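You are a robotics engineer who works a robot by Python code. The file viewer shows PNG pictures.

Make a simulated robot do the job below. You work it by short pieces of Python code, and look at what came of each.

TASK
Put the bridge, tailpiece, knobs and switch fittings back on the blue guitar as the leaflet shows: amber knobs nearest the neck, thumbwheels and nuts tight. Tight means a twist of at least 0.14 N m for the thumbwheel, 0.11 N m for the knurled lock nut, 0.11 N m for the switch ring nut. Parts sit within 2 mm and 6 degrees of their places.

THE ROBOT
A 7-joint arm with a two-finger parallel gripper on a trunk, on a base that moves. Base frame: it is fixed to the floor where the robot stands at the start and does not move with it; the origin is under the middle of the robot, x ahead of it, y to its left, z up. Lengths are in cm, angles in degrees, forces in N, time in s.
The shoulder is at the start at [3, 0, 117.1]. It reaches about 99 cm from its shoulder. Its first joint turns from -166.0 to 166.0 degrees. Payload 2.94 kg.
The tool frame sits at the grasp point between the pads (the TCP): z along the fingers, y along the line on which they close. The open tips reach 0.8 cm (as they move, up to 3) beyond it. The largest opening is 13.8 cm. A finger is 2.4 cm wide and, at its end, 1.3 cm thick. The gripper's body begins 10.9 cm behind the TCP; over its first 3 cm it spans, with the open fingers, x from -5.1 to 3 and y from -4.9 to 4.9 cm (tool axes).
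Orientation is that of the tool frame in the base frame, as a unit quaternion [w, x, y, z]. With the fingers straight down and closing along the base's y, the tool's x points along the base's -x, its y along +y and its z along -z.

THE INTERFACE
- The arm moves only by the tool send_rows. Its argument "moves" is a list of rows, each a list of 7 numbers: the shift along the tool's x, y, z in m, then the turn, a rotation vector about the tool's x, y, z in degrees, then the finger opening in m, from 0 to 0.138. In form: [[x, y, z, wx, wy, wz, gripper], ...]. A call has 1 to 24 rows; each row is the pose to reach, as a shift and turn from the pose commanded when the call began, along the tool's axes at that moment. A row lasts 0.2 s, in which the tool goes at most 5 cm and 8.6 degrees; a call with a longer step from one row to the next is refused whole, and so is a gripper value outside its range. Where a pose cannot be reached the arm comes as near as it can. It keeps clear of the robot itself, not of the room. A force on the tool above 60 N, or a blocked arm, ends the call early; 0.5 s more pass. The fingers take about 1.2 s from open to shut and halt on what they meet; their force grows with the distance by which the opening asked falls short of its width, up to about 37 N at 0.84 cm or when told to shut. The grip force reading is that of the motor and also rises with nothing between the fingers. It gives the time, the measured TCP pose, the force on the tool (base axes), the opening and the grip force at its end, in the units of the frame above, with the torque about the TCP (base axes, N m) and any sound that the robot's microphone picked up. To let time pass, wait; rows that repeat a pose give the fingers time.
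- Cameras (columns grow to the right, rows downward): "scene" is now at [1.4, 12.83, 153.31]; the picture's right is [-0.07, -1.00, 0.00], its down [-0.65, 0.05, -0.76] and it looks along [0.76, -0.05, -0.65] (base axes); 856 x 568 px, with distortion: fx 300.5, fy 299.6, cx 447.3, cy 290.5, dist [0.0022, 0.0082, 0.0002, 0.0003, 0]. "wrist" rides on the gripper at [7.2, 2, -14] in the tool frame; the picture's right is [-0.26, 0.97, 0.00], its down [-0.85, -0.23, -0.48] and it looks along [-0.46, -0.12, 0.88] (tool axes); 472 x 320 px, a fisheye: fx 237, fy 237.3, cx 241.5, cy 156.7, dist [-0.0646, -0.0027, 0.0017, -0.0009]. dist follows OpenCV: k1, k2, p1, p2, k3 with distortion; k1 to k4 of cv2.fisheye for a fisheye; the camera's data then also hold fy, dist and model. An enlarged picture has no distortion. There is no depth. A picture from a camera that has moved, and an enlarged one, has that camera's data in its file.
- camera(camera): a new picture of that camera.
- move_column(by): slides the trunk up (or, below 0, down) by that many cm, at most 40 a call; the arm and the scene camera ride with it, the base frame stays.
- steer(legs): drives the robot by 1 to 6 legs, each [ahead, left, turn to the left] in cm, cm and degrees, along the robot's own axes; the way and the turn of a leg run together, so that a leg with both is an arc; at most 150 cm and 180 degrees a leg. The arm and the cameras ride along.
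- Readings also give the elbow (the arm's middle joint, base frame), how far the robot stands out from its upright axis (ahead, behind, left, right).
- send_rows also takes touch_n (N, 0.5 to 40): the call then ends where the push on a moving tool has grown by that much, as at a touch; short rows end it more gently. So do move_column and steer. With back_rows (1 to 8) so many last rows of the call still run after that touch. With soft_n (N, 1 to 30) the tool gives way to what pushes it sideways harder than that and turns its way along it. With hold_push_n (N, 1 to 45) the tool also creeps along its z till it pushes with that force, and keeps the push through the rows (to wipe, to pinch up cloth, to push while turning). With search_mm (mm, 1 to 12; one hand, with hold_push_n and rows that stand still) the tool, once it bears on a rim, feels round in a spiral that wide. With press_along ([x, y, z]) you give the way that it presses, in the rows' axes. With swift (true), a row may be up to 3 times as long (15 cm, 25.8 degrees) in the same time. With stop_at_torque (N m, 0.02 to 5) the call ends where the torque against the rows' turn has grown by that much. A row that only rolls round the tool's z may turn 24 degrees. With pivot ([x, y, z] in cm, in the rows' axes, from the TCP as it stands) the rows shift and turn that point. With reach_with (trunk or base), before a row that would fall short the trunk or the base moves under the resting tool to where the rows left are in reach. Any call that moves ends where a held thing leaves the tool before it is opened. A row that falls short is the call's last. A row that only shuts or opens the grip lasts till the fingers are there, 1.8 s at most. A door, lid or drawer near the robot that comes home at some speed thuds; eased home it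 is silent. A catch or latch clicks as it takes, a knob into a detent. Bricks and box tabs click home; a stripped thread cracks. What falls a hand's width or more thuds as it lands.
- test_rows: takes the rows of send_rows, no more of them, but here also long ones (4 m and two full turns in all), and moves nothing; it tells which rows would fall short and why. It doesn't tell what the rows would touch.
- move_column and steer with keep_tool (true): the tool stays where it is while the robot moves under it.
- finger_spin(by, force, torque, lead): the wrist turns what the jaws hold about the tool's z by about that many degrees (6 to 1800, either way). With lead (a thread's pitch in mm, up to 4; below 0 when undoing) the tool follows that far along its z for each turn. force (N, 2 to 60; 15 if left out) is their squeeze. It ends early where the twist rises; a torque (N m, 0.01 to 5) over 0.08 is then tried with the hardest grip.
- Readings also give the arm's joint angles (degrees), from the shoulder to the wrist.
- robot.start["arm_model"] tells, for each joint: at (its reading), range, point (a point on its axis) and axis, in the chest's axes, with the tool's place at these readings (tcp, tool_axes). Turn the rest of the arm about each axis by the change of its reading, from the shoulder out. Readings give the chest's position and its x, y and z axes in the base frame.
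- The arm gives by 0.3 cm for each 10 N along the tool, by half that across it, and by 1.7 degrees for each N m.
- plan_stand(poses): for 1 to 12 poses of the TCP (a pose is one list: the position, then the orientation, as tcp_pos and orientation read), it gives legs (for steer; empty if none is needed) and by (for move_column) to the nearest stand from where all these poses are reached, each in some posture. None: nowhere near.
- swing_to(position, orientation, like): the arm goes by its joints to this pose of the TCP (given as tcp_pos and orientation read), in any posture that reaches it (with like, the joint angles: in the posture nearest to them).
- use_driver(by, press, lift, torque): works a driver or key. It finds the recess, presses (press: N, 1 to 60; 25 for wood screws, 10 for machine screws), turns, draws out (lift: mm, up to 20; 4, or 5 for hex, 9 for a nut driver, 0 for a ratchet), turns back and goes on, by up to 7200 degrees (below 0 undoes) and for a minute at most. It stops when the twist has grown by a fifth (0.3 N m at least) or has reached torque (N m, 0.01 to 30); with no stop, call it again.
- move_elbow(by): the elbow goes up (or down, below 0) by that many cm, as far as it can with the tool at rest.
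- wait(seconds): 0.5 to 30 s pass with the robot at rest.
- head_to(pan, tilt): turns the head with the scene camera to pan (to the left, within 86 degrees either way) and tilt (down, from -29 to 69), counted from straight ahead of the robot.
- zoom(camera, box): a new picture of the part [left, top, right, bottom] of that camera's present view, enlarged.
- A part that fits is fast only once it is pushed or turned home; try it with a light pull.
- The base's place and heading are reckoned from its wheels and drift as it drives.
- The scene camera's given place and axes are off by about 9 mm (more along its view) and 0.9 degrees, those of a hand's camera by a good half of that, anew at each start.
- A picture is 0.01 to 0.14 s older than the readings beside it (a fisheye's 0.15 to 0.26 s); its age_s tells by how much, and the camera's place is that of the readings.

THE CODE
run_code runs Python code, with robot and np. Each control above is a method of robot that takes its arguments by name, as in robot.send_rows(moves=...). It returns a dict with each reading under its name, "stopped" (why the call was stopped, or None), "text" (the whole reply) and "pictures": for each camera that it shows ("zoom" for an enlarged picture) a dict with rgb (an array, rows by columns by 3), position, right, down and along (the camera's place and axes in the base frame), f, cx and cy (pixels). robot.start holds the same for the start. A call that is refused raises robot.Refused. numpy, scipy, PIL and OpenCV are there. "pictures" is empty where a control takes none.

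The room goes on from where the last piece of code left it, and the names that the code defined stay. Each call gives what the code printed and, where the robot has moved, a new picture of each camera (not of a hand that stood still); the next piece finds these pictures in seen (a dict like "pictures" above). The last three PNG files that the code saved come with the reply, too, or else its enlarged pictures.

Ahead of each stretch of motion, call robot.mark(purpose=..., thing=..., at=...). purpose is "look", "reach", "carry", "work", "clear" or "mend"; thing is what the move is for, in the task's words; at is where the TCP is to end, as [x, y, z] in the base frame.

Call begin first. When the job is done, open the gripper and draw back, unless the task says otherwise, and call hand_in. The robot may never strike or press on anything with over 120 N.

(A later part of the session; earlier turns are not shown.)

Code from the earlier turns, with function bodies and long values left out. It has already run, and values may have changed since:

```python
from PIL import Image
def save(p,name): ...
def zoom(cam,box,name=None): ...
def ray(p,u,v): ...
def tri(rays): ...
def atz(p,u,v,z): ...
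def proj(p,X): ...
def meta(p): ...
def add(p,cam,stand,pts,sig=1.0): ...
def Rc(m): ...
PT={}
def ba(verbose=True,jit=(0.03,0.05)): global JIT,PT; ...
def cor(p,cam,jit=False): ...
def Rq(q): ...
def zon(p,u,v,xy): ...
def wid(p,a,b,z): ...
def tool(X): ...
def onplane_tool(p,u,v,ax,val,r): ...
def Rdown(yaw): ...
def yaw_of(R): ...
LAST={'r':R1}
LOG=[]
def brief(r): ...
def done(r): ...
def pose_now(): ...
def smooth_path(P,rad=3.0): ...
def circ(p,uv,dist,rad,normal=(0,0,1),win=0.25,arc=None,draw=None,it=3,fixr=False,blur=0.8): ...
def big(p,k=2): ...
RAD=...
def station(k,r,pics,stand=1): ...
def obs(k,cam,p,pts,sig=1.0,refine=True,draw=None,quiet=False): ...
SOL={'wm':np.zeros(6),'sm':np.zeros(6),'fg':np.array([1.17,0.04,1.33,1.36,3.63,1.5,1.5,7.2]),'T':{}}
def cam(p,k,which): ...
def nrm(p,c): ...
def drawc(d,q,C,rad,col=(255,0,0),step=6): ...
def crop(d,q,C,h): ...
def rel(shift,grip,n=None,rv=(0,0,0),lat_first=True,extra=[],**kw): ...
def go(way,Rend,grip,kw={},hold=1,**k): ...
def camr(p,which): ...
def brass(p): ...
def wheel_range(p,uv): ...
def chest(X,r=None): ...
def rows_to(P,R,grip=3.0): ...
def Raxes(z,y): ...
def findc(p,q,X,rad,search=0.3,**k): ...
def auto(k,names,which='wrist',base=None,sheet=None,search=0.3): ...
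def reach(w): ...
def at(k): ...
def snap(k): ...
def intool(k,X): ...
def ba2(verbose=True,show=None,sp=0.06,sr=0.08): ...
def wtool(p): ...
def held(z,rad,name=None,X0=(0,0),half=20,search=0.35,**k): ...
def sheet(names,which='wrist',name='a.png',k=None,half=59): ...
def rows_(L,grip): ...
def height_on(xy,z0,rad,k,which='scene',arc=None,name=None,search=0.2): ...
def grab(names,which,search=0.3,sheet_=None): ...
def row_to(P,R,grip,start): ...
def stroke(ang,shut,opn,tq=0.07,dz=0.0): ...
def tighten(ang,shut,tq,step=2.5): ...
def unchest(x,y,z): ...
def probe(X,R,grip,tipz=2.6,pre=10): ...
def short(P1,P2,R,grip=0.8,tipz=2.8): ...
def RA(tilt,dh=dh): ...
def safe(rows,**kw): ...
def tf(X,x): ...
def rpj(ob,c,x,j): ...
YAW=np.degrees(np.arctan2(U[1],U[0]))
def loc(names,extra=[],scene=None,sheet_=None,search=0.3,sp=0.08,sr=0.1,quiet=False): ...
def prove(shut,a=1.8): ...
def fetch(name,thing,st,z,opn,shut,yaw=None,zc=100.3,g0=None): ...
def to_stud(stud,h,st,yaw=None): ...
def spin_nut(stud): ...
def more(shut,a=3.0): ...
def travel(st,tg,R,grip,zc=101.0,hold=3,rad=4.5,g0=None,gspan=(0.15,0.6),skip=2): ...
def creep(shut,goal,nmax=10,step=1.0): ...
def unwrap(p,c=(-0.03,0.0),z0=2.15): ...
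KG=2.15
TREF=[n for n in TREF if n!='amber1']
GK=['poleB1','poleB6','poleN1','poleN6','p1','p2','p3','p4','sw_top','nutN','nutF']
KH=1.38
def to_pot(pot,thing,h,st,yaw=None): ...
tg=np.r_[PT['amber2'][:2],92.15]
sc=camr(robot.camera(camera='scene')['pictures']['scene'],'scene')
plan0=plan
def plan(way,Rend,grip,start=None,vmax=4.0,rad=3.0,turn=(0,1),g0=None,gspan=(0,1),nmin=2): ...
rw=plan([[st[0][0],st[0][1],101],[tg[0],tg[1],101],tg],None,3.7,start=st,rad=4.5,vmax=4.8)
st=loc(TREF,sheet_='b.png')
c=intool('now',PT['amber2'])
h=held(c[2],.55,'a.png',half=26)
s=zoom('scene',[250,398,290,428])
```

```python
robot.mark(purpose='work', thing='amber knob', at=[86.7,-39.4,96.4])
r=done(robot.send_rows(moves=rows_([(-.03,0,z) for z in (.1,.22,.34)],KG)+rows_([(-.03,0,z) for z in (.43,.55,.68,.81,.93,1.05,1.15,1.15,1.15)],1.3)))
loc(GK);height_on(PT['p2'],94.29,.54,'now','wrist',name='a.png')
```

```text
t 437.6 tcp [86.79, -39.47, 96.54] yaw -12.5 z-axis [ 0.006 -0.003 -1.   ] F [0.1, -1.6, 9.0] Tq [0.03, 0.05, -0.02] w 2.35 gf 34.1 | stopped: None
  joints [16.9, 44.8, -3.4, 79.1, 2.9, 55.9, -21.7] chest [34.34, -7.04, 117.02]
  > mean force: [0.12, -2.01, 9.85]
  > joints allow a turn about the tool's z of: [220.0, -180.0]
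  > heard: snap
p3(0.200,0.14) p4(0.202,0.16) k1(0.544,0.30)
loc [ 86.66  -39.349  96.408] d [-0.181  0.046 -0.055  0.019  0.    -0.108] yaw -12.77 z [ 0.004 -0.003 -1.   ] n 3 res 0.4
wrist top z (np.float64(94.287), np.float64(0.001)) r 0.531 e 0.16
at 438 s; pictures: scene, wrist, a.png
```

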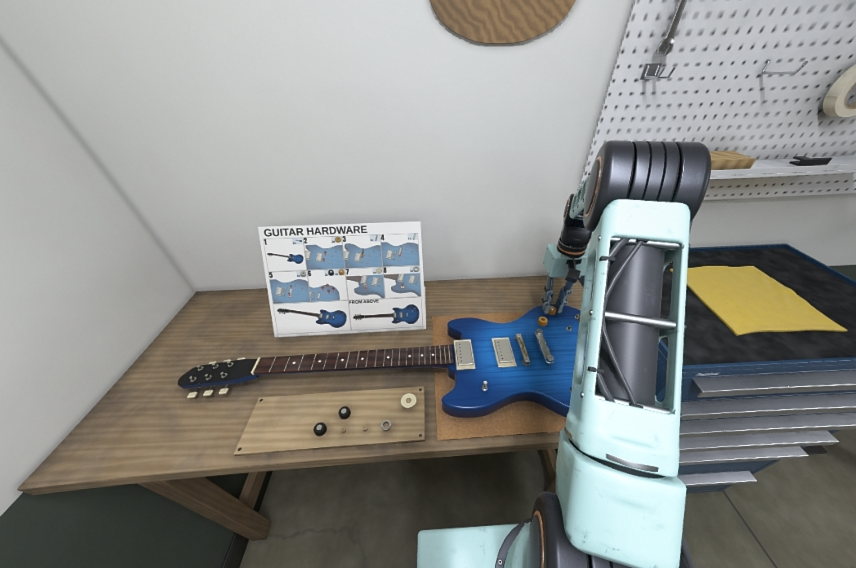

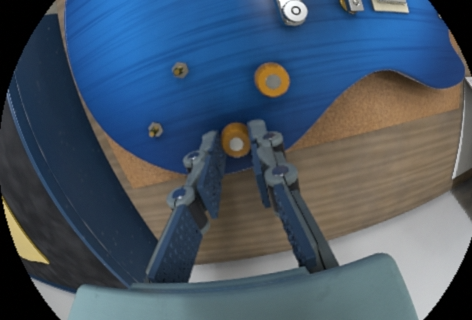

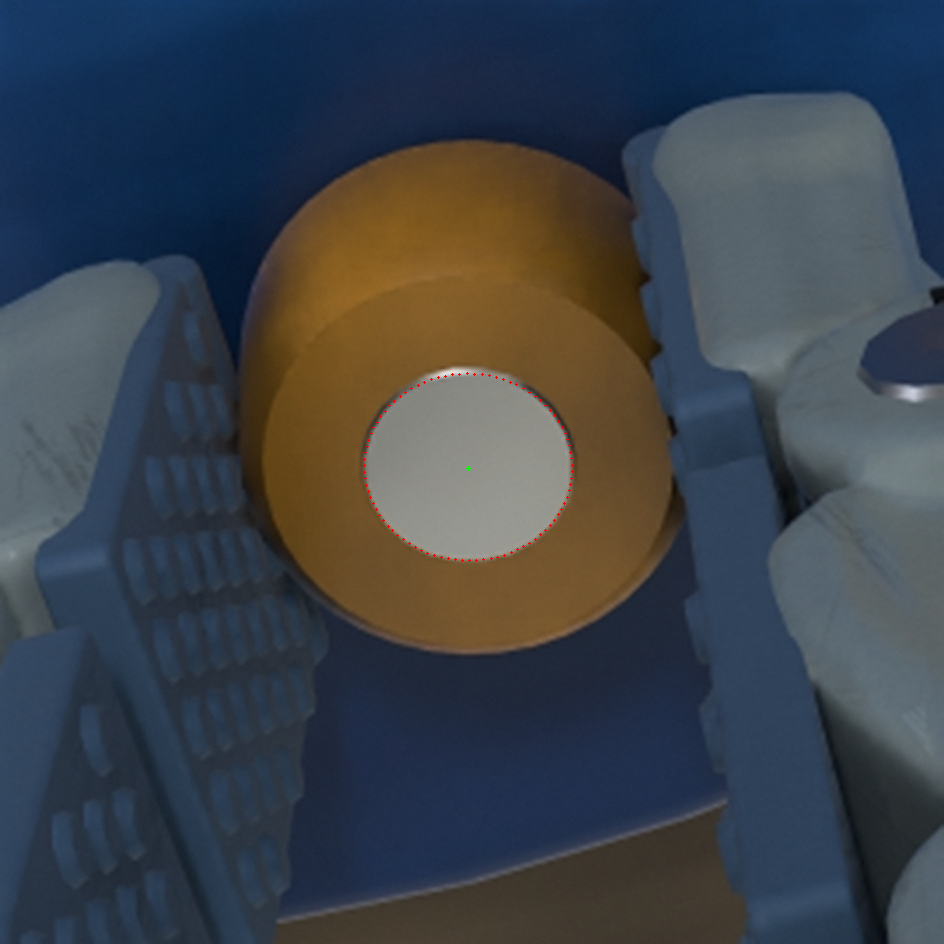

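```python
def check_release(pot,thing):
    fz=LAST['r']['mean force'][2];b=fz/19.5+0.14;z0=LAST['r']['tcp_pos'][2]
    r=done(robot.send_rows(moves=rows_([(0,0,-b*f) for f in (.3,.6,.85,1,1,1,1)],1.3)))
    assert r['mean force'][2]<-1.5 and r['tcp_pos'][2]-z0<0.08,'pull not felt'
    robot.mark(purpose='clear', thing=thing, at=[round(v,1) for v in r['tcp_pos']])
    d=-r['mean force'][2]/27
    r=done(robot.send_rows(moves=rows_([(0,0,d)],1.3)+rows_([(0,0,d)]*2,3.7)))
    st=loc(GK);z=height_on(PT[pot],94.29,.54,'now','wrist');assert abs(z-94.28)<0.07
    k='k'+pot[1];PT[k]=np.r_[PT[pot][:2],94.28];RAD[k]=0.54;GK.append(k)
    return st
st=check_release('p2','amber knob')
r=fetch('black1','black knob',st,92.1,3.7,KG,zc=101)
TREF.remove('black1')
st=loc(TREF,sheet_='b.png'); c=intool('now',PT['black1']); print(c); h=held(c[2],.55,'a.png',half=26)
```

```text
t 439.1 tcp [86.8, -39.48, 96.54] yaw -12.6 z-axis [ 0.     0.002 -1.   ] F [0.6, -2.2, -1.7] Tq [0.06, -0.03, 0.01] w 2.35 gf 34.5 | stopped: None
  joints [17.0, 44.8, -3.4, 79.0, 2.9, 56.3, -21.8] chest [34.42, -7.09, 117.08]
  > mean force: [0.26, -2.61, -1.56]
  > joints allow a turn about the tool's z of: [220.0, -180.0]
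t 440.1 tcp [86.93, -39.38, 96.48] yaw -12.6 z-axis [ 0.     0.002 -1.   ] F [-0.4, 0.8, 0.2] Tq [0.03, -0.01, 0.06] w 3.65 gf 0.1 | stopped: None
  joints [17.0, 44.7, -3.4, 79.0, 3.0, 56.3, -21.8] chest [34.41, -7.05, 117.09]
  > mean force: [0.24, -0.35, 0.12]
  > joints allow a turn about the tool's z of: [220.0, -180.0]
p3(0.200,0.14) p4(0.202,0.24) k1(0.544,0.29)
loc [ 86.661 -39.277  96.477] d [-0.16   0.069  0.016 -0.005  0.007 -0.011] yaw -12.74 z [-0.     0.002 -1.   ] n 3 res 0.2
wrist top z (np.float64(94.268), np.float64(0.003)) r 0.541 e 0.44
t 445.0 tcp [74.6, 17.75, 92.04] yaw -12.2 z-axis [ 0.  0. -1.] F [0.4, 1.8, 0.6] Tq [0.02, -0.06, 0.02] w 3.65 gf 0.2 | stopped: None
  joints [-42.1, 32.5, 6.9, 112.1, -6.3, 35.8, 51.8] chest [34.4, -7.05, 117.09]
  > mean force: [-0.12, 0.46, 2.2]
  > joints allow a turn about the tool's z of: [180.0, -270.0]
t 446.2 tcp [74.59, 17.72, 91.99] yaw -12.2 z-axis [-0.    -0.002 -1.   ] F [-0.1, -0.6, 0.6] Tq [-0.02, -0.01, 0.0] w 2.31 gf 3.3 | stopped: None
  joints [-42.1, 32.5, 6.9, 112.3, -6.3, 35.6, 51.8] chest [34.4, -7.06, 117.09]
  > mean force: [0.04, -0.36, 1.56]
  > joints allow a turn about the tool's z of: [180.0, -270.0]
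scrNR(0.357,0.19) scrFR(0.356,0.24) scrFL(0.354,0.26) ring(0.628,0.11) plate(0.625,0.10) black2(0.538,0.29)
loc [74.463 17.704 91.954] d [-0.085 -0.038  0.051  0.026 -0.018 -0.049] yaw -12.31 z [-0.001 -0.001 -1.   ] n 6 res 0.4
[-0.38   0.313  1.656]
held [-0.391 -0.001  1.656] r 0.531 e 0.14
at 446 s; pictures: scene, wrist, b.png, a.png
```

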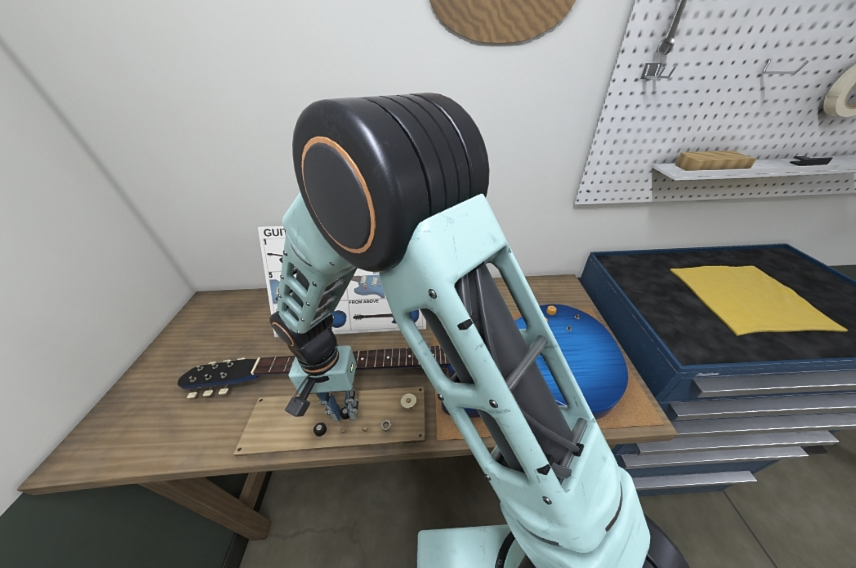

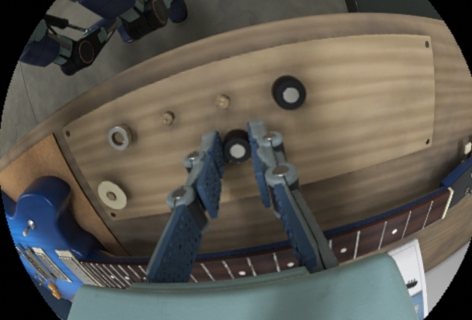

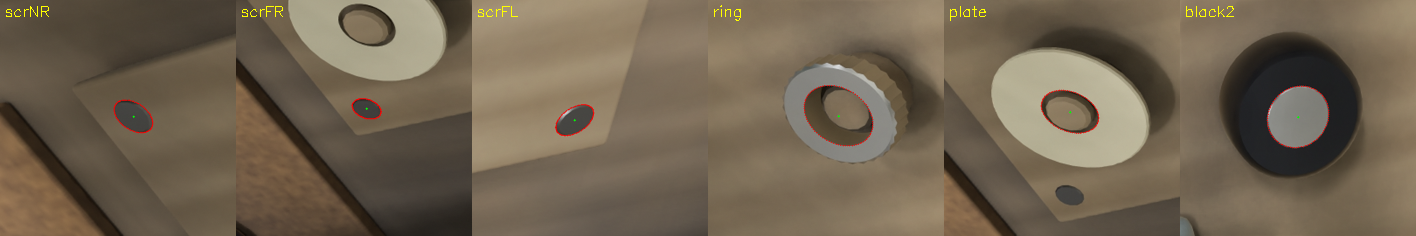

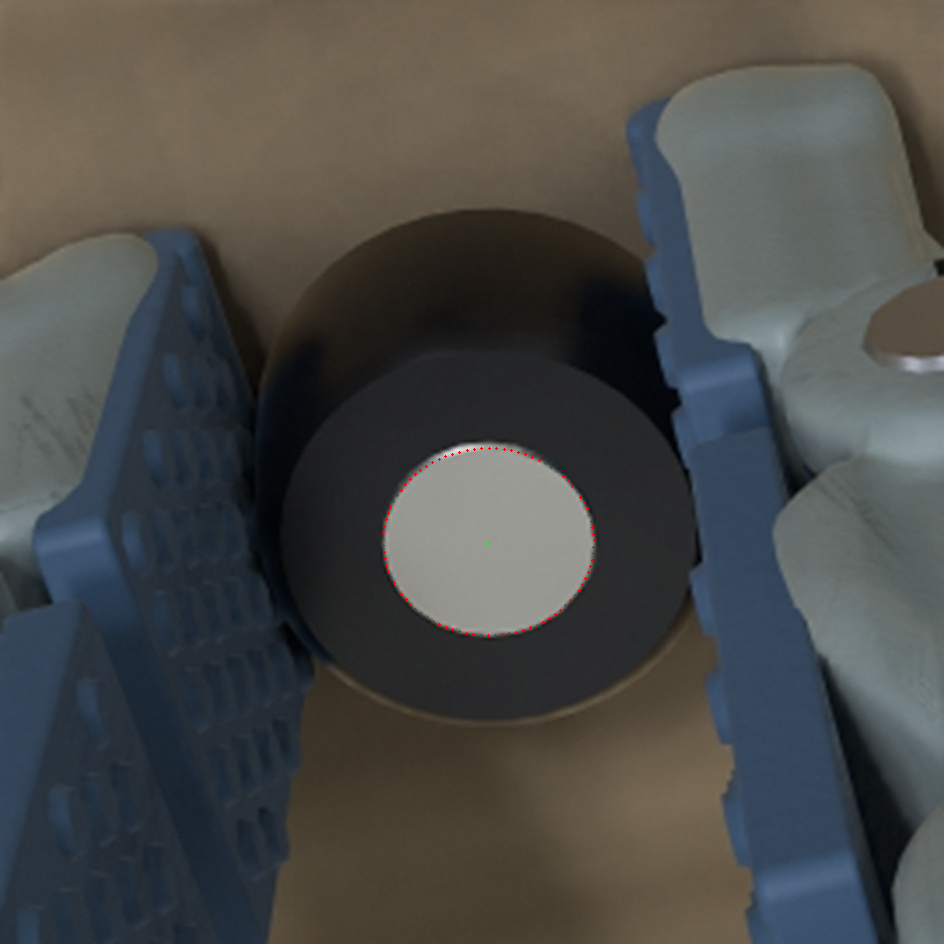

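```python
def to_pot(pot,thing,h,st,yaw=None):
    GK.remove(pot)
    RT=Rdown(YAW if yaw is None else yaw);tg=PT[pot]+[0,0,0.6+KH]-RT.apply(h)
    robot.mark(purpose='carry',thing=thing,at=[round(tg[0],1),round(tg[1],1),round(94.4+h[2],1)])
    r=travel(st,tg,RT,KG,zc=101.0);assert not r['stopped']
    loc(GK,sheet_='b.png')
    h2=held(h[2],.535,None,X0=h[:2]);c=intool('now',PT[pot]);d=c-h2;print(c,d)
    assert np.abs(d[:2]).max()<0.6 and np.abs(h2-h).max()<0.06 and SOL['T']['now']['n']>=3
    gap=d[2]-KH
    L=[(d[0],d[1],z) for z in np.r_[max(0,gap-0.35),max(0,gap-0.2),np.arange(gap-0.1,gap+1.0,0.08)]]
    r=safe(rows_(L,KG),touch_n=2.5)
    loc(GK);h3=held(h[2],.535,'a.png',X0=h[:2],half=26);zb=at('now')[0][2]-h[2]-KH;print('shaft in tool',intool('now',PT[pot]),'knob bottom z',zb)
    return zb
zb=to_pot('p4','black knob',h,st)
```

```text
t 451.1 tcp [82.7, -44.95, 97.51] yaw -12.5 z-axis [ 0.001 -0.006 -1.   ] F [-0.2, 0.3, 0.6] Tq [-0.01, 0.01, -0.01] w 2.31 gf 3.2 | stopped: None
  joints [22.4, 43.6, -5.3, 79.2, 4.3, 57.2, -29.4] chest [34.41, -7.06, 117.09]
  > joints allow a turn about the tool's z of: [230.0, -180.0]
t 451.4 tcp [82.69, -44.94, 97.54] yaw -12.5 z-axis [ 0.001 -0.006 -1.   ] F [0.3, -0.4, 0.2] Tq [0.0, -0.01, 0.0] w 2.31 gf 4.1 | stopped: None
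  joints [22.4, 43.6, -5.3, 79.3, 4.3, 57.1, -29.4] chest [34.41, -7.05, 117.09]
  > mean force: [0.08, -0.35, -0.27]
  > joints allow a turn about the tool's z of: [230.0, -180.0]
poleB6(0.196,0.03) p3(0.201,0.14) nutF(0.336,0.01) k1(0.544,0.37) k2(0.532,0.25)
loc [ 82.504 -44.838  97.57 ] d [-0.195  0.045 -0.012  0.032  0.018 -0.002] yaw -12.70 z [ 0.001 -0.004 -1.   ] n 5 res 0.7
held [-0.39   0.001  1.656] r 0.531 e 0.15
[-0.302 -0.143  3.725] [ 0.088 -0.144  2.069]
t 454.8 tcp [82.58, -45.05, 96.11] yaw -12.5 z-axis [ 0.003 -0.006 -1.   ] F [-0.5, 0.9, 2.4] Tq [-0.02, -0.02, -0.01] w 2.31 gf 4.1 | stopped: None
  joints [22.6, 44.8, -5.2, 79.8, 4.4, 55.4, -29.6] chest [34.39, -7.04, 117.09]
  > joints allow a turn about the tool's z of: [230.0, -180.0]
poleB6(0.196,0.06) p3(0.199,0.15) nutF(0.333,0.01) k1(0.541,0.38) k2(0.528,0.37)
loc [ 82.405 -44.941  96.07 ] d [-0.123  0.011  0.03   0.058  0.034 -0.039] yaw -12.69 z [ 0.002 -0.004 -1.   ] n 5 res 0.8
held [-0.391  0.001  1.656] r 0.531 e 0.24
shaft in tool [-0.376 -0.028  2.225] knob bottom z 93.034066653943
at 455 s; pictures: scene, wrist, b.png, a.png
```

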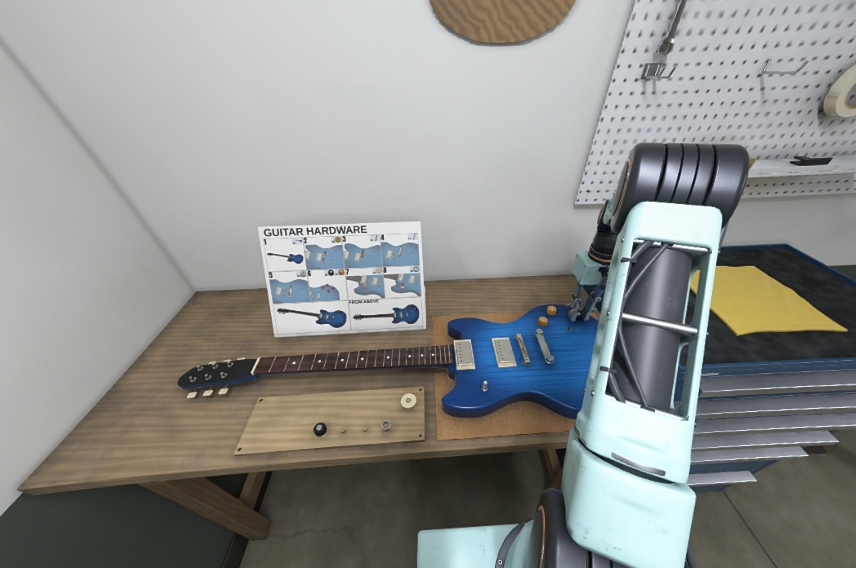

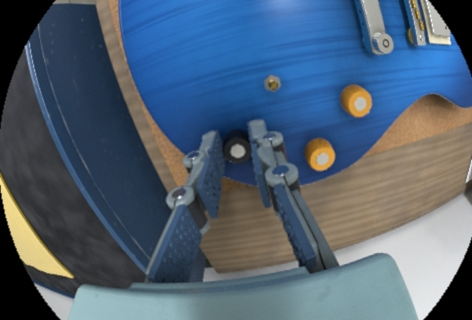

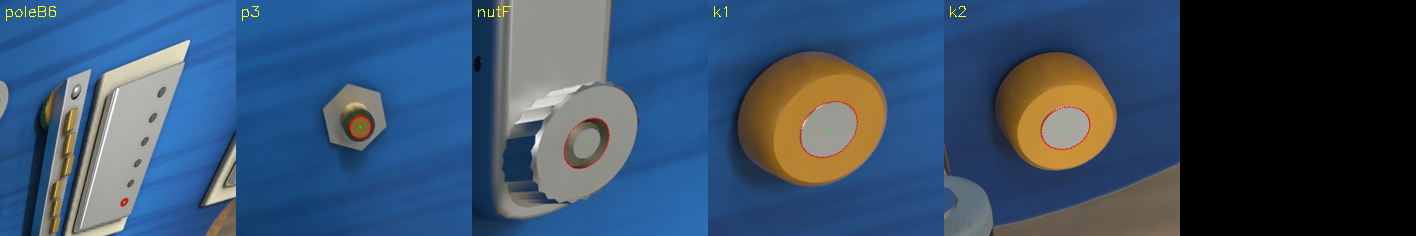

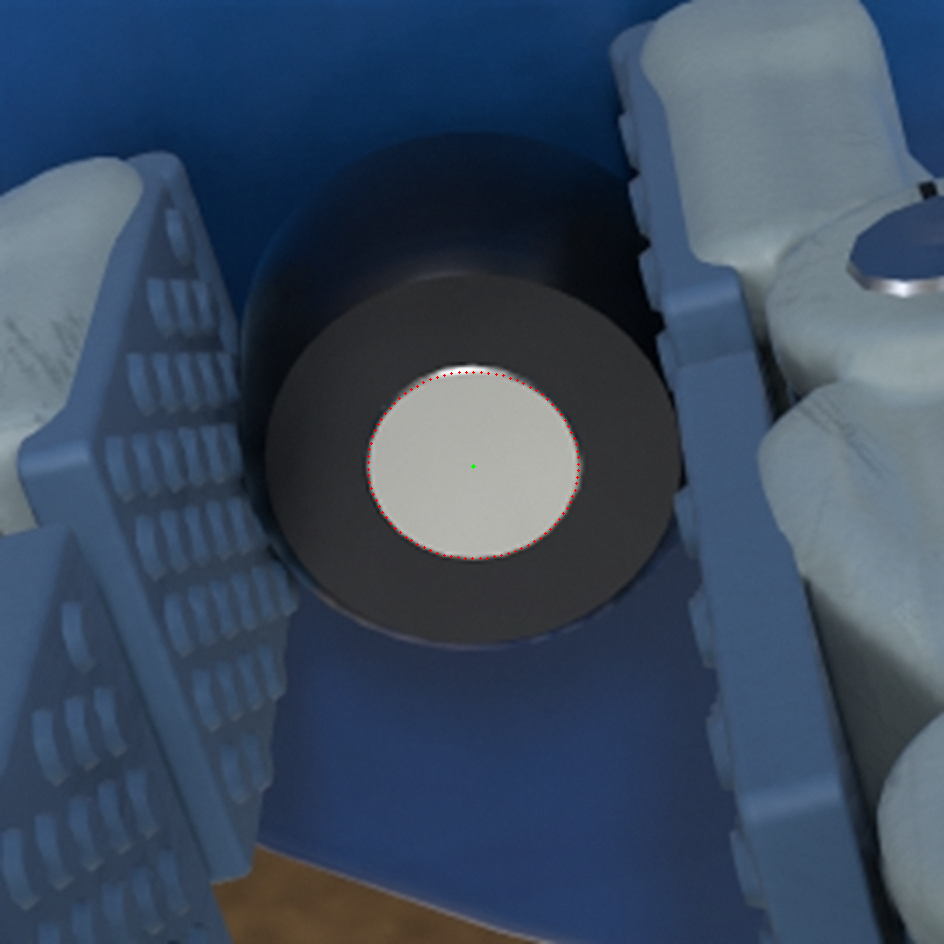

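```python
def check_release(pot,thing):
    fz=LAST['r']['mean force'][2];b=fz/26+0.33;z0=LAST['r']['tcp_pos'][2]
    r=done(robot.send_rows(moves=rows_([(0,0,-b*f) for f in (.3,.6,.85,1,1,1,1)],1.3)))
    assert r['mean force'][2]<-1.5 and r['tcp_pos'][2]-z0<0.08,'pull not felt'
    robot.mark(purpose='clear', thing=thing, at=[round(v,1) for v in r['tcp_pos']])
    d=-r['mean force'][2]/40
    r=done(robot.send_rows(moves=rows_([(0,0,d)],1.3)+rows_([(0,0,d)]*2,3.7)))
    st=loc(GK);z=height_on(PT[pot],94.29,.54,'now','wrist');assert abs(z-94.28)<0.07
    k='k'+pot[1];PT[k]=np.r_[PT[pot][:2],94.28];RAD[k]=0.54;GK.append(k)
    return st
def press(pot,thing,zb,pre=0.0):
    p=LAST['r']['tcp_pos'];robot.mark(purpose='work', thing=thing, at=[round(p[0],1),round(p[1],1),round(p[2]-(zb-92.9),1)])
    g=max(0,zb-93.04);A=np.arange(0.11,g-0.05,0.12);e=g+0.72-pre
    r=done(robot.send_rows(moves=rows_([(0,0,z) for z in A],KG)+rows_([(0,0,z) for z in np.r_[np.linspace(g,e,6),e,e]],1.3)))
    assert 'snap' in r['text']
    return r
press('p4','black knob',zb,0.1)
st=check_release('p4','black knob')
r=fetch('black2','black knob',st,92.2,3.7,KG,zc=101)
TREF.remove('black2')
st=loc(TREF,sheet_='b.png'); c=intool('now',PT['black2']); print(c); h=held(c[2],.55,'a.png',half=26)
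```

```text
t 456.8 tcp [82.56, -45.17, 95.98] yaw -12.6 z-axis [ 0.006 -0.005 -1.   ] F [-0.8, 0.2, 11.7] Tq [0.11, 0.08, -0.05] w 2.31 gf 34.5 | stopped: None
  joints [22.7, 45.0, -5.2, 79.7, 4.4, 55.2, -29.7] chest [34.24, -7.06, 117.05]
  > mean force: [-0.65, 0.46, 11.76]
  > joints allow a turn about the tool's z of: [230.0, -180.0]
  > heard: snap
t 458.3 tcp [82.56, -45.18, 95.98] yaw -12.5 z-axis [ 0.002  0.002 -1.   ] F [0.7, -1.1, -3.1] Tq [0.16, 0.06, 0.02] w 2.31 gf 34.0 | stopped: None
  joints [22.8, 44.9, -5.1, 79.7, 4.5, 55.6, -29.8] chest [34.33, -7.21, 117.1]
  > mean force: [0.21, -0.78, -2.02]
  > joints allow a turn about the tool's z of: [230.0, -180.0]
t 459.2 tcp [82.54, -45.05, 96.01] yaw -12.5 z-axis [ 0.002  0.002 -1.   ] F [0.5, 0.2, -0.1] Tq [0.02, 0.0, 0.05] w 3.74 gf 0.1 | stopped: None
  joints [22.8, 44.9, -5.1, 79.6, 4.5, 55.7, -29.8] chest [34.31, -7.19, 117.11]
  > mean force: [0.22, 0.0, 0.09]
  > joints allow a turn about the tool's z of: [230.0, -180.0]
poleB6(0.197,0.04) p3(0.202,0.15) nutF(0.338,0.11) k1(0.547,0.38) k2(0.533,0.14)
loc [ 82.388 -44.951  96.078] d [-0.18   0.055 -0.022  0.035  0.02  -0.044] yaw -12.67 z [ 0.001  0.002 -1.   ] n 5 res 0.7
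wrist top z (np.float64(94.253), np.float64(0.009)) r 0.542 e 0.41
t 464.5 tcp [72.69, 22.79, 91.96] yaw -12.6 z-axis [ 0.002 -0.002 -1.   ] F [0.4, -0.3, 2.0] Tq [0.12, -0.05, 0.0] w 3.74 gf 0.8 | stopped: None
  joints [-47.4, 34.3, 8.6, 108.9, -8.3, 37.5, 60.4] chest [34.31, -7.19, 117.11]
  > joints allow a turn about the tool's z of: [170.0, -280.0]
t 464.8 tcp [72.69, 22.79, 91.96] yaw -12.6 z-axis [ 0.002 -0.002 -1.   ] F [0.6, -0.9, 3.1] Tq [0.08, -0.03, 0.0] w 3.74 gf 0.0 | stopped: None
  joints [-47.4, 34.3, 8.7, 108.9, -8.2, 37.5, 60.3] chest [34.3, -7.21, 117.11]
  > mean force: [0.01, -0.38, 3.17]
  > joints allow a turn about the tool's z of: [170.0, -280.0]
t 465.8 tcp [72.66, 22.79, 91.91] yaw -12.6 z-axis [ 0.002 -0.002 -1.   ] F [-1.4, -0.7, 1.1] Tq [0.01, 0.0, 0.05] w 2.31 gf 6.0 | stopped: None
  joints [-47.3, 34.3, 8.7, 108.9, -8.2, 37.4, 60.3] chest [34.3, -7.2, 117.11]
  > mean force: [-0.08, 0.02, 2.3]
  > joints allow a turn about the tool's z of: [170.0, -280.0]
scrNR(0.360,0.26) scrFR(0.360,0.37) scrFL(0.356,0.19) ring(0.631,0.09) plate(0.629,0.09)
loc [72.544 22.773 91.947] d [-0.091 -0.054  0.044 -0.001  0.006 -0.077] yaw -12.79 z [ 0.001 -0.002 -1.   ] n 5 res 0.5
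[-0.097  0.196  1.643]
held [-0.113  0.001  1.643] r 0.531 e 0.24
at 466 s; pictures: scene, wrist, b.png, a.png
```

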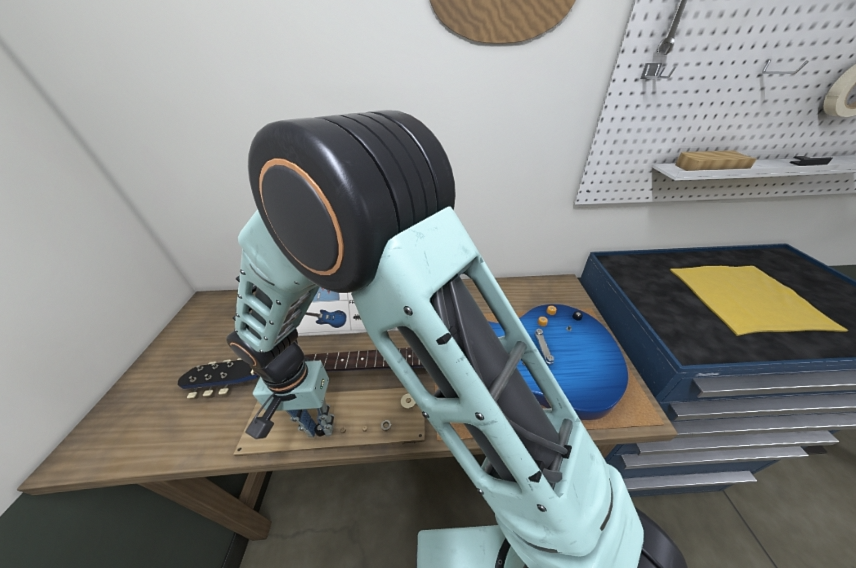

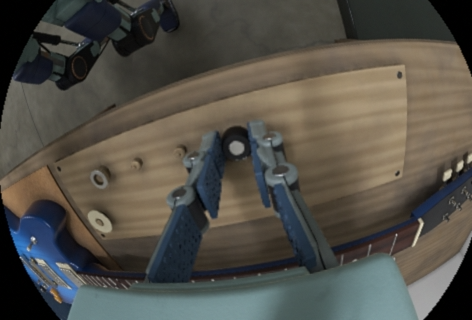

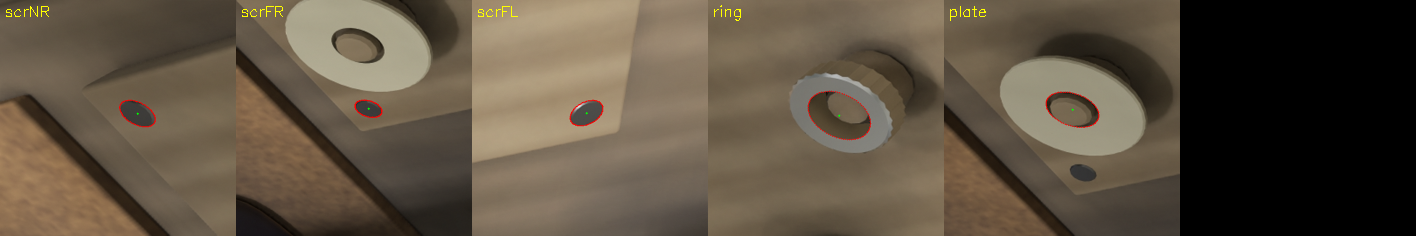

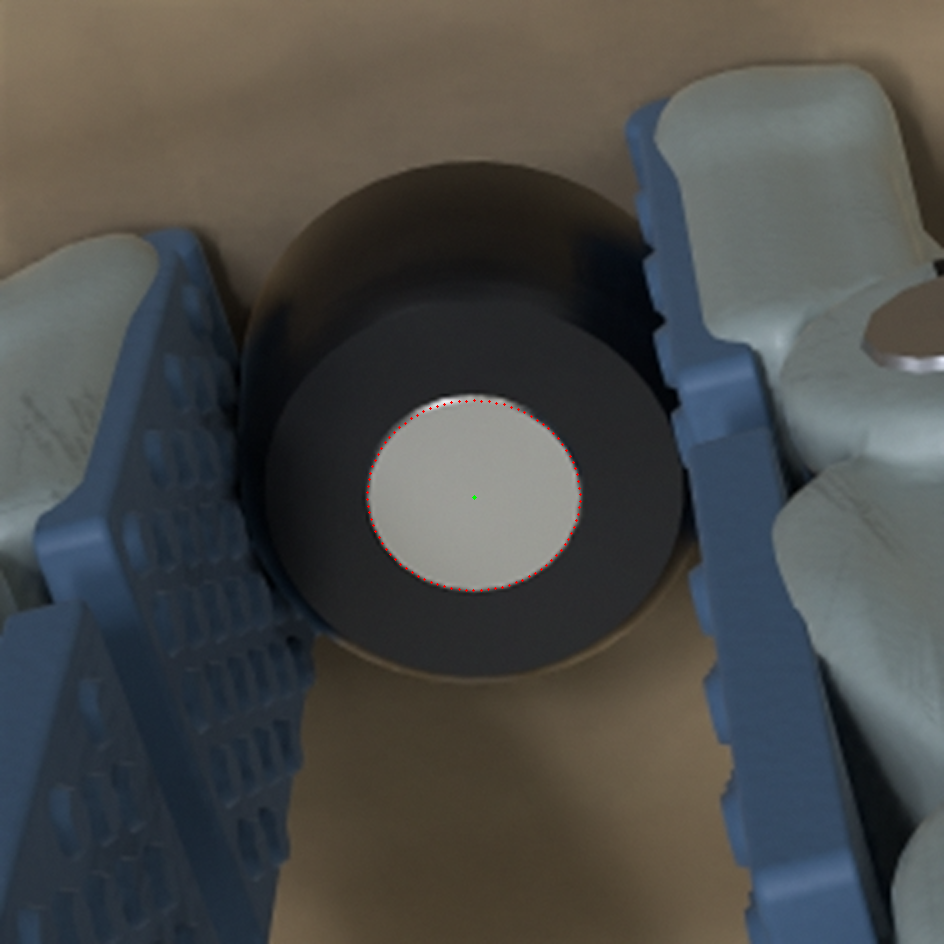

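```python
zb=to_pot('p3','black knob',h,st)
```

```text
t 470.7 tcp [80.12, -40.41, 97.52] yaw -12.6 z-axis [-0.002 -0.004 -1.   ] F [0.5, 0.4, 0.0] Tq [0.01, 0.0, 0.03] w 2.31 gf 6.0 | stopped: None
  joints [19.6, 36.9, -5.7, 91.7, 4.1, 51.7, -27.5] chest [34.32, -7.2, 117.11]
  > joints allow a turn about the tool's z of: [240.0, -190.0]
t 471.0 tcp [80.11, -40.4, 97.56] yaw -12.5 z-axis [-0.002 -0.004 -1.   ] F [0.0, -0.5, 0.2] Tq [0.0, 0.0, 0.0] w 2.31 gf 5.8 | stopped: None
  joints [19.6, 36.8, -5.7, 91.7, 4.0, 51.6, -27.5] chest [34.32, -7.19, 117.11]
  > mean force: [0.15, 0.09, 0.02]
  > joints allow a turn about the tool's z of: [240.0, -190.0]
poleB6(0.197,0.14) NO:poleN1(0.158,0.15) nutF(0.335,0.13) k1(0.538,0.49) NO:k2(0.531,1.21) NO:k4(0.509,1.06)
loc [ 79.966 -40.261  97.577] d [-0.065  0.051  0.014  0.03   0.024 -0.04 ] yaw -12.67 z [-0.003 -0.003 -1.   ] n 3 res 0.5
held [-0.114  0.002  1.643] r 0.531 e 0.15
[ 0.208 -0.256  3.73 ] [ 0.323 -0.258  2.087]
t 474.4 tcp [79.65, -40.54, 96.03] yaw -12.6 z-axis [-0.001 -0.006 -1.   ] F [-0.3, -0.6, 2.0] Tq [-0.01, 0.02, -0.01] w 2.31 gf 5.9 | stopped: None
  joints [20.1, 38.0, -5.6, 92.7, 4.2, 49.5, -28.0] chest [34.3, -7.18, 117.11]
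  > joints allow a turn about the tool's z of: [240.0, -190.0]
poleB6(0.198,0.07) nutF(0.335,0.14) k1(0.532,0.26) NO:k2(0.533,1.08) NO:k4(0.528,1.55)
loc [ 79.554 -40.446  96.059] d [-0.164  0.031  0.001  0.078  0.055 -0.02 ] yaw -12.72 z [-0.002 -0.003 -1.   ] n 3 res 0.8
held [-0.115  0.002  1.643] r 0.531 e 0.15
shaft in tool [-0.148  0.009  2.21 ] knob bottom z 93.03665995469942
at 474 s; pictures: scene, wrist, b.png, a.png
```

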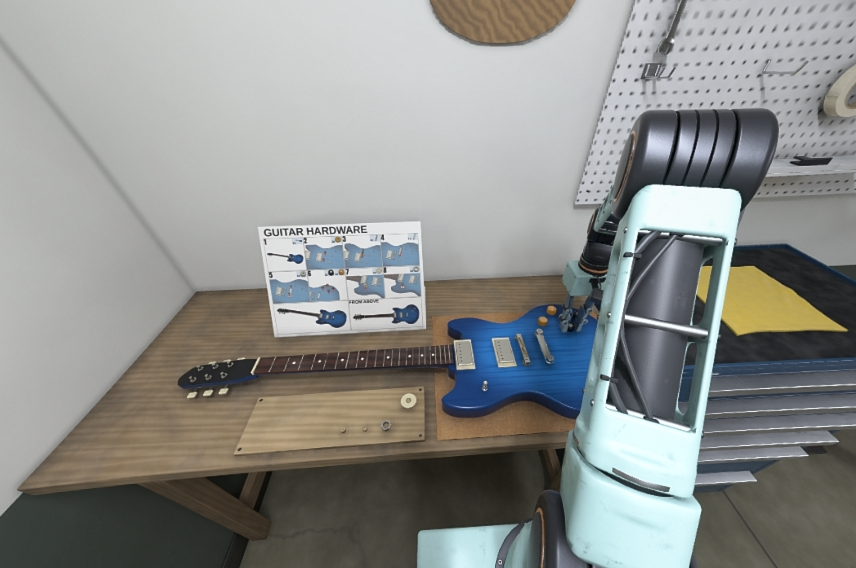

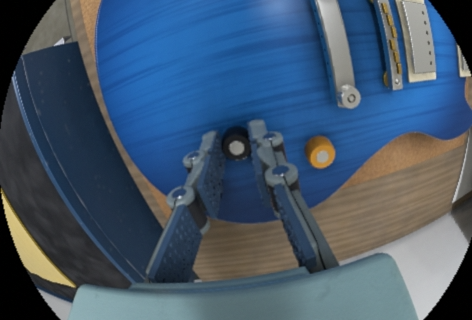

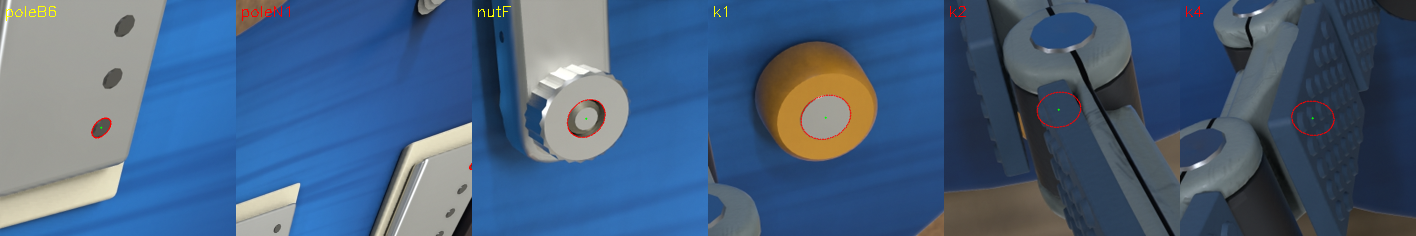

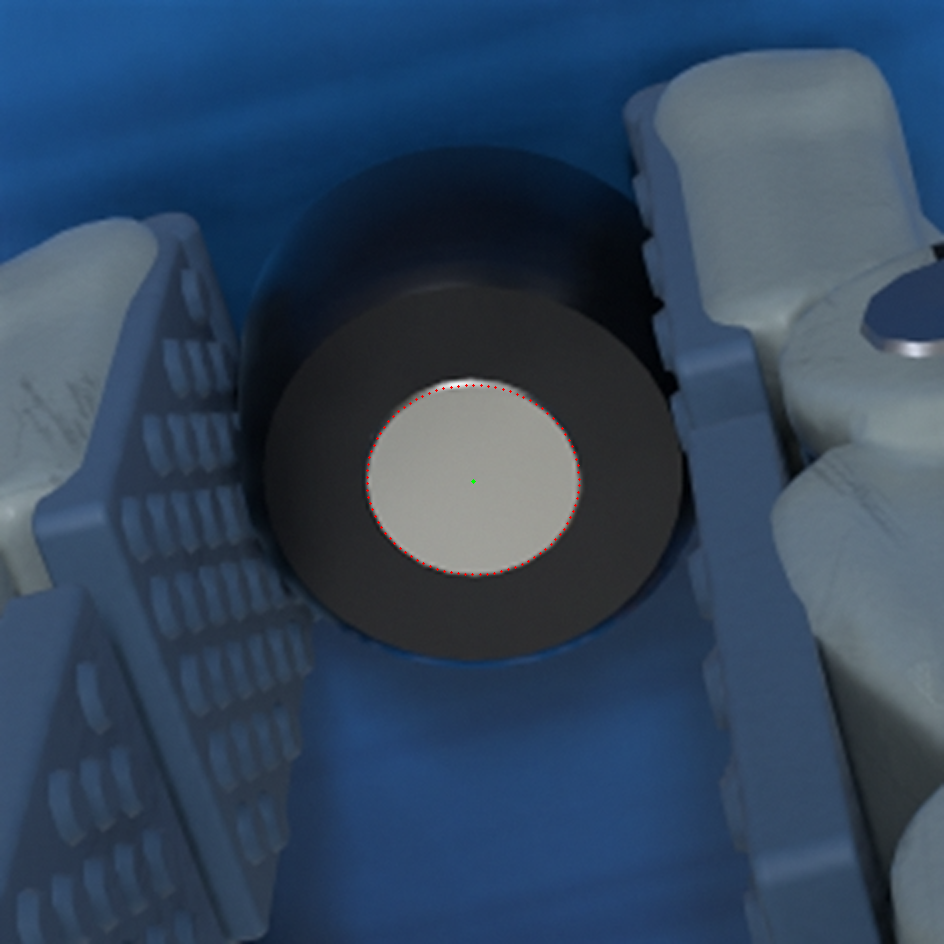

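```python
press('p3','black knob',zb,0.1)
st=check_release('p3','black knob')
a=zoom('scene',[396,390,420,412]);Image.fromarray(a['rgb']).save('a.png')
b=zoom('scene',[473,374,497,396]);Image.fromarray(b['rgb']).save('b.png')
c_=zoom('scene',[374,415,398,437]);Image.fromarray(c_['rgb']).save('c.png')
print([ (w,reach(w)) for w in (1,2,3,3.4,4,4.5,5)])
print({k:v for k,v in PT.items()})
```

```text
t 476.4 tcp [79.72, -40.55, 96.01] yaw -12.3 z-axis [ 0.003 -0.006 -1.   ] F [-0.6, 0.2, 14.0] Tq [0.02, 0.02, 0.01] w 2.31 gf 34.8 | stopped: None
  joints [20.2, 38.1, -5.4, 92.8, 4.2, 49.1, -28.3] chest [34.18, -7.0, 117.08]
  > mean force: [-1.63, 0.83, 14.84]
  > joints allow a turn about the tool's z of: [240.0, -190.0]
  > heard: snap
t 477.9 tcp [79.73, -40.55, 96.02] yaw -12.3 z-axis [-0.    -0.004 -1.   ] F [0.1, -0.4, -4.6] Tq [0.02, -0.03, -0.02] w 2.31 gf 34.7 | stopped: None
  joints [20.2, 37.9, -5.4, 92.8, 4.2, 49.4, -28.3] chest [34.38, -7.21, 117.03]
  > mean force: [0.62, -0.28, -4.69]
  > joints allow a turn about the tool's z of: [240.0, -190.0]
t 478.8 tcp [79.67, -40.56, 96.12] yaw -12.3 z-axis [-0.001 -0.006 -1.   ] F [-0.3, -0.9, 0.1] Tq [0.02, 0.01, 0.03] w 3.72 gf 0.1 | stopped: None
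  joints [20.2, 37.9, -5.4, 92.7, 4.2, 49.6, -28.3] chest [34.34, -7.18, 117.04]
  > mean force: [0.23, 0.1, 0.17]
  > joints allow a turn about the tool's z of: [240.0, -190.0]
poleB6(0.198,0.13) nutF(0.335,0.01) k1(0.539,0.52) k2(0.531,0.27) NO:k4(0.545,0.69)
loc [ 79.619 -40.468  96.103] d [-0.107  0.06  -0.027  0.052  0.04  -0.026] yaw -12.40 z [-0.002 -0.003 -1.   ] n 4 res 0.7
wrist top z (np.float64(94.254), np.float64(0.002)) r 0.543 e 0.31
[(1, np.float64(2.796616331130089)), (2, np.float64(2.8853588139428554)), (3, np.float64(2.9360951811218268)), (3.4, np.float64(2.945960743687939)), (4, np.float64(2.9496787534513755)), (4.5, np.float64(2.942631984686603)), (5, np.float64(2.9263336211291406))]
{'amber1': array([77.7  , 22.453, 90.301]), 'amber2': array([79.215, 33.908, 90.301]), 'bf_top': array([ 80.331, -26.063,  94.26 ]), 'black1': array([74.9  , 17.928, 90.298]), 'black2': array([72.684, 22.939, 90.304]), 'bn_top': array([ 73.143, -24.473,  94.261]), 'br_f': array([80.779, 29.977, 89.725]), 'br_n': array([73.587, 31.592, 89.725]), 'lock1': array([72.847,  9.192, 89.835]), 'lock2': array([75.647, 12.991, 89.836]), 'p1': array([ 83.619, -34.792,  93.849]), 'p2': array([ 86.698, -39.367,  93.851]), 'p3': array([ 79.695, -40.477,  93.849]), 'p4': array([ 82.769, -45.059,  93.846]), 'plate': array([73.459,  4.021, 89.989]), 'poleB1': array([ 75.503, -19.358,  93.604]), 'poleB6': array([ 80.369, -20.447,  93.604]), 'poleN1': array([77.64 , -9.809, 93.605]), 'poleN6': array([ 82.513, -10.903,  93.6  ]), 'ring': array([69.177,  9.581, 90.439]), 'scrFL': array([83.793, 36.058, 88.943]), 'scrFR': array([75.909,  0.81 , 88.942]), 'scrNR': array([65.586,  3.125, 88.944]), 'sw_top': array([ 69.864, -12.571,  95.397]), 'tail_f': array([81.466, 25.772, 90.115]), 'tail_n':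 array([73.492, 27.56 , 90.117]), 'tf_top': array([ 79.608, -31.233,  95.161]), 'tn_top': array([ 71.615, -29.446,  95.163]), 'tw1': array([70.163, 13.963, 90.224]), 'tw2': array([71.142, 18.35 , 90.227]), 'poleB2': array([ 76.505, -19.631,  93.539]), 'poleN2': array([ 78.641, -10.066,  93.54 ]), 'poleB3': array([ 77.48 , -19.848,  93.538]), 'poleN3': array([ 79.617, -10.283,  93.54 ]), 'poleB4': array([ 78.455, -20.065,  93.538]), 'poleN4': array([ 80.593, -10.501,  93.54 ]), 'poleB5': array([ 79.43 , -20.282,  93.538]), 'poleN5': array([ 81.568, -10.719,  93.54 ]), 'bn_fl': array([ 73.142, -24.454,  92.986]), 'bf_fl': array([ 80.343, -26.065,  92.987]), 'tn_fl': array([ 71.614, -29.455,  93.073]), 'tf_fl': array([ 79.611, -31.217,  93.07 ]), 'brG_n': array([ 73.142, -24.454,  94.2  ]), 'brG_f': array([ 80.343, -26.065,  94.2  ]), 'nutN': array([ 71.615, -29.446,  95.177]), 'nutF': array([ 79.608, -31.233,  95.177]), 'k1': array([ 83.619, -34.792,  94.28 ]), 'k2': array([ 86.698, -39.367,  94.28 ]), 'k4': array([ 82.769, -45.059,  94.28 ]), 'k3': array([ 79.695, -40.477,  94.28 ])}
at 479 s; pictures: scene, wrist, a.png, b.png, c.png
```

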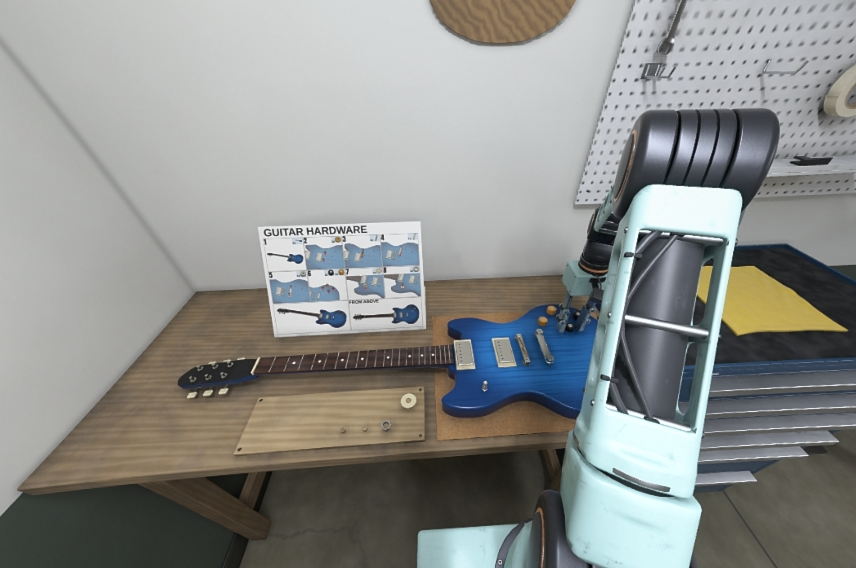

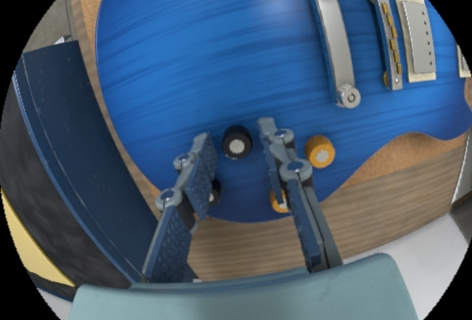

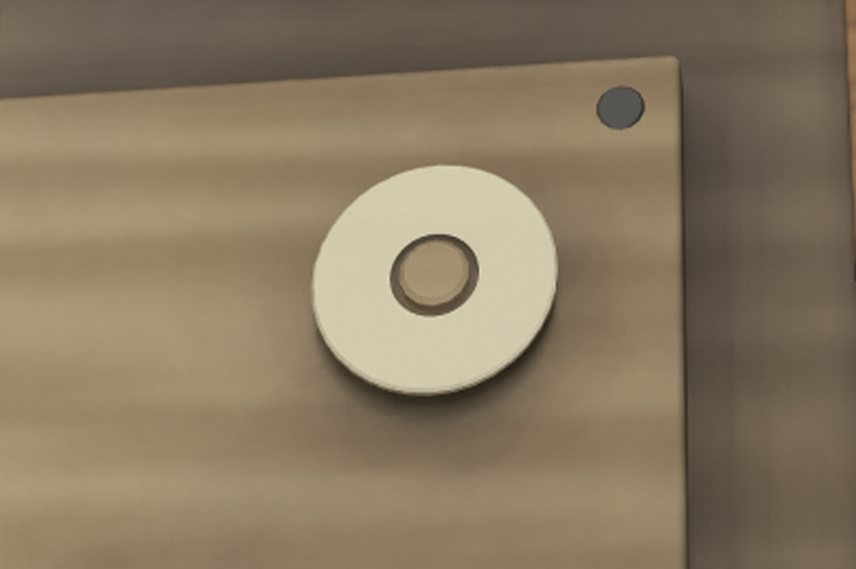

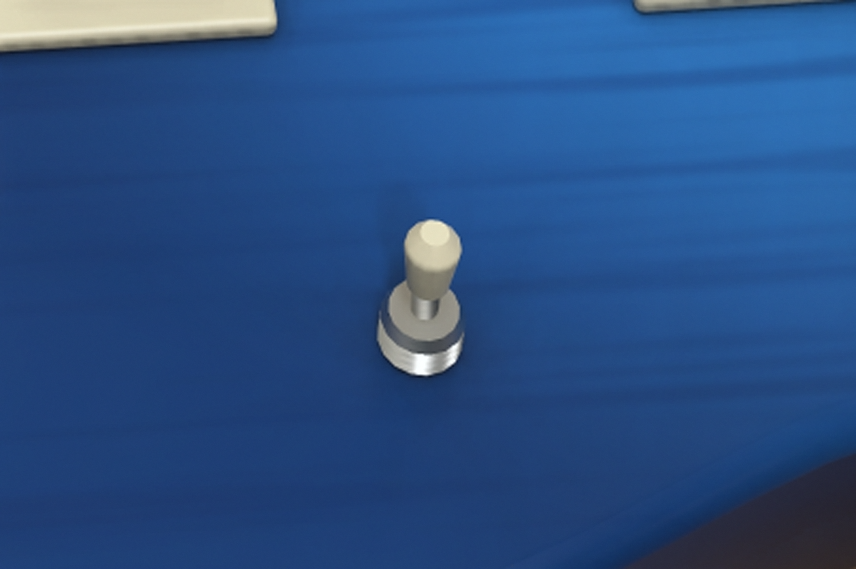

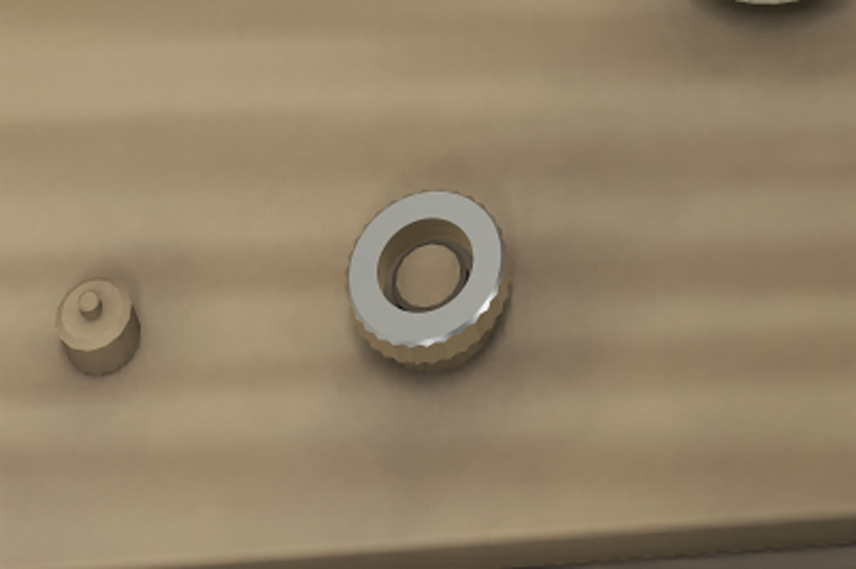

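```python
P=PT['plate'];robot.mark(purpose='reach',thing='switch plate',at=[round(P[0],1),round(P[1],1),92.4])
r=travel(st,np.r_[P[:2],93.0],Rdown(YAW),4.9,zc=101,hold=3,g0=3.7);assert not r['stopped']
st=loc(TREF,sheet_='b.png');c=intool('now',P);print(c)
assert np.abs(c[:2]).max()<0.55
d=c-[0,0,2.42]
r=safe(rows_([(d[0]*.7,d[1]*.7,d[2]*.4),(d[0],d[1],d[2]*.85),d,d],4.9)+rows_([d]*3,3.15))
TREF.remove('plate')
st=loc(TREF+['poleN1','poleN6','sw_top']);c=intool('now',P);print(c);h=held(c[2],.636,'a.png',half=32)
s=zoom('scene',[388,380,428,416]);Image.fromarray(s['rgb']).save('c.png')
```

```text
t 483.1 tcp [73.51, 3.78, 92.95] yaw -12.3 z-axis [ 0.  0. -1.] F [-0.2, -0.1, 0.5] Tq [0.02, 0.04, -0.01] w 4.67 gf 0.1 | stopped: None
  joints [-26.1, 23.7, 5.9, 126.2, -4.9, 30.3, 34.7] chest [34.35, -7.18, 117.04]
  > mean force: [0.11, 0.0, -0.1]
  > joints allow a turn about the tool's z of: [200.0, -260.0]
NO:scrNR(0.323,0.23) scrFR(0.351,0.44) ring(0.635,0.01) plate(0.635,0.12)
loc [73.422  3.967 92.983] d [-0.147  0.025 -0.    -0.03  -0.006 -0.065] yaw -12.47 z [ 0.    -0.002 -1.   ] n 3 res 1.0
[-0.022  0.065  2.994]
t 484.9 tcp [73.56, 4.0, 92.47] yaw -12.3 z-axis [-0.    -0.002 -1.   ] F [0.0, 0.3, -0.4] Tq [0.02, -0.01, 0.02] w 3.2 gf 1.2 | stopped: None
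  joints [-26.4, 24.6, 5.8, 126.1, -5.0, 29.5, 35.0] chest [34.35, -7.18, 117.04]
  > mean force: [0.13, 0.11, 0.14]
  > joints allow a turn about the tool's z of: [200.0, -260.0]
NO:scrNR(0.323,0.24) NO:scrFR(0.373,0.68) ring(0.634,0.13) poleN1(0.202,0.31) poleN6(0.182,0.59) sw_top(0.202,0.10)
  drop poleN6 14.6
loc [73.435  4.051 92.398] d [-0.1   -0.029 -0.058  0.03  -0.022 -0.076] yaw -12.45 z [ 0.    -0.001 -1.   ] n 3 res 0.3
[-0.029 -0.022  2.41 ]
held [-0.027  0.003  2.41 ] r 0.633 e 0.13
at 485 s; pictures: scene, wrist, b.png, a.png, c.png
```

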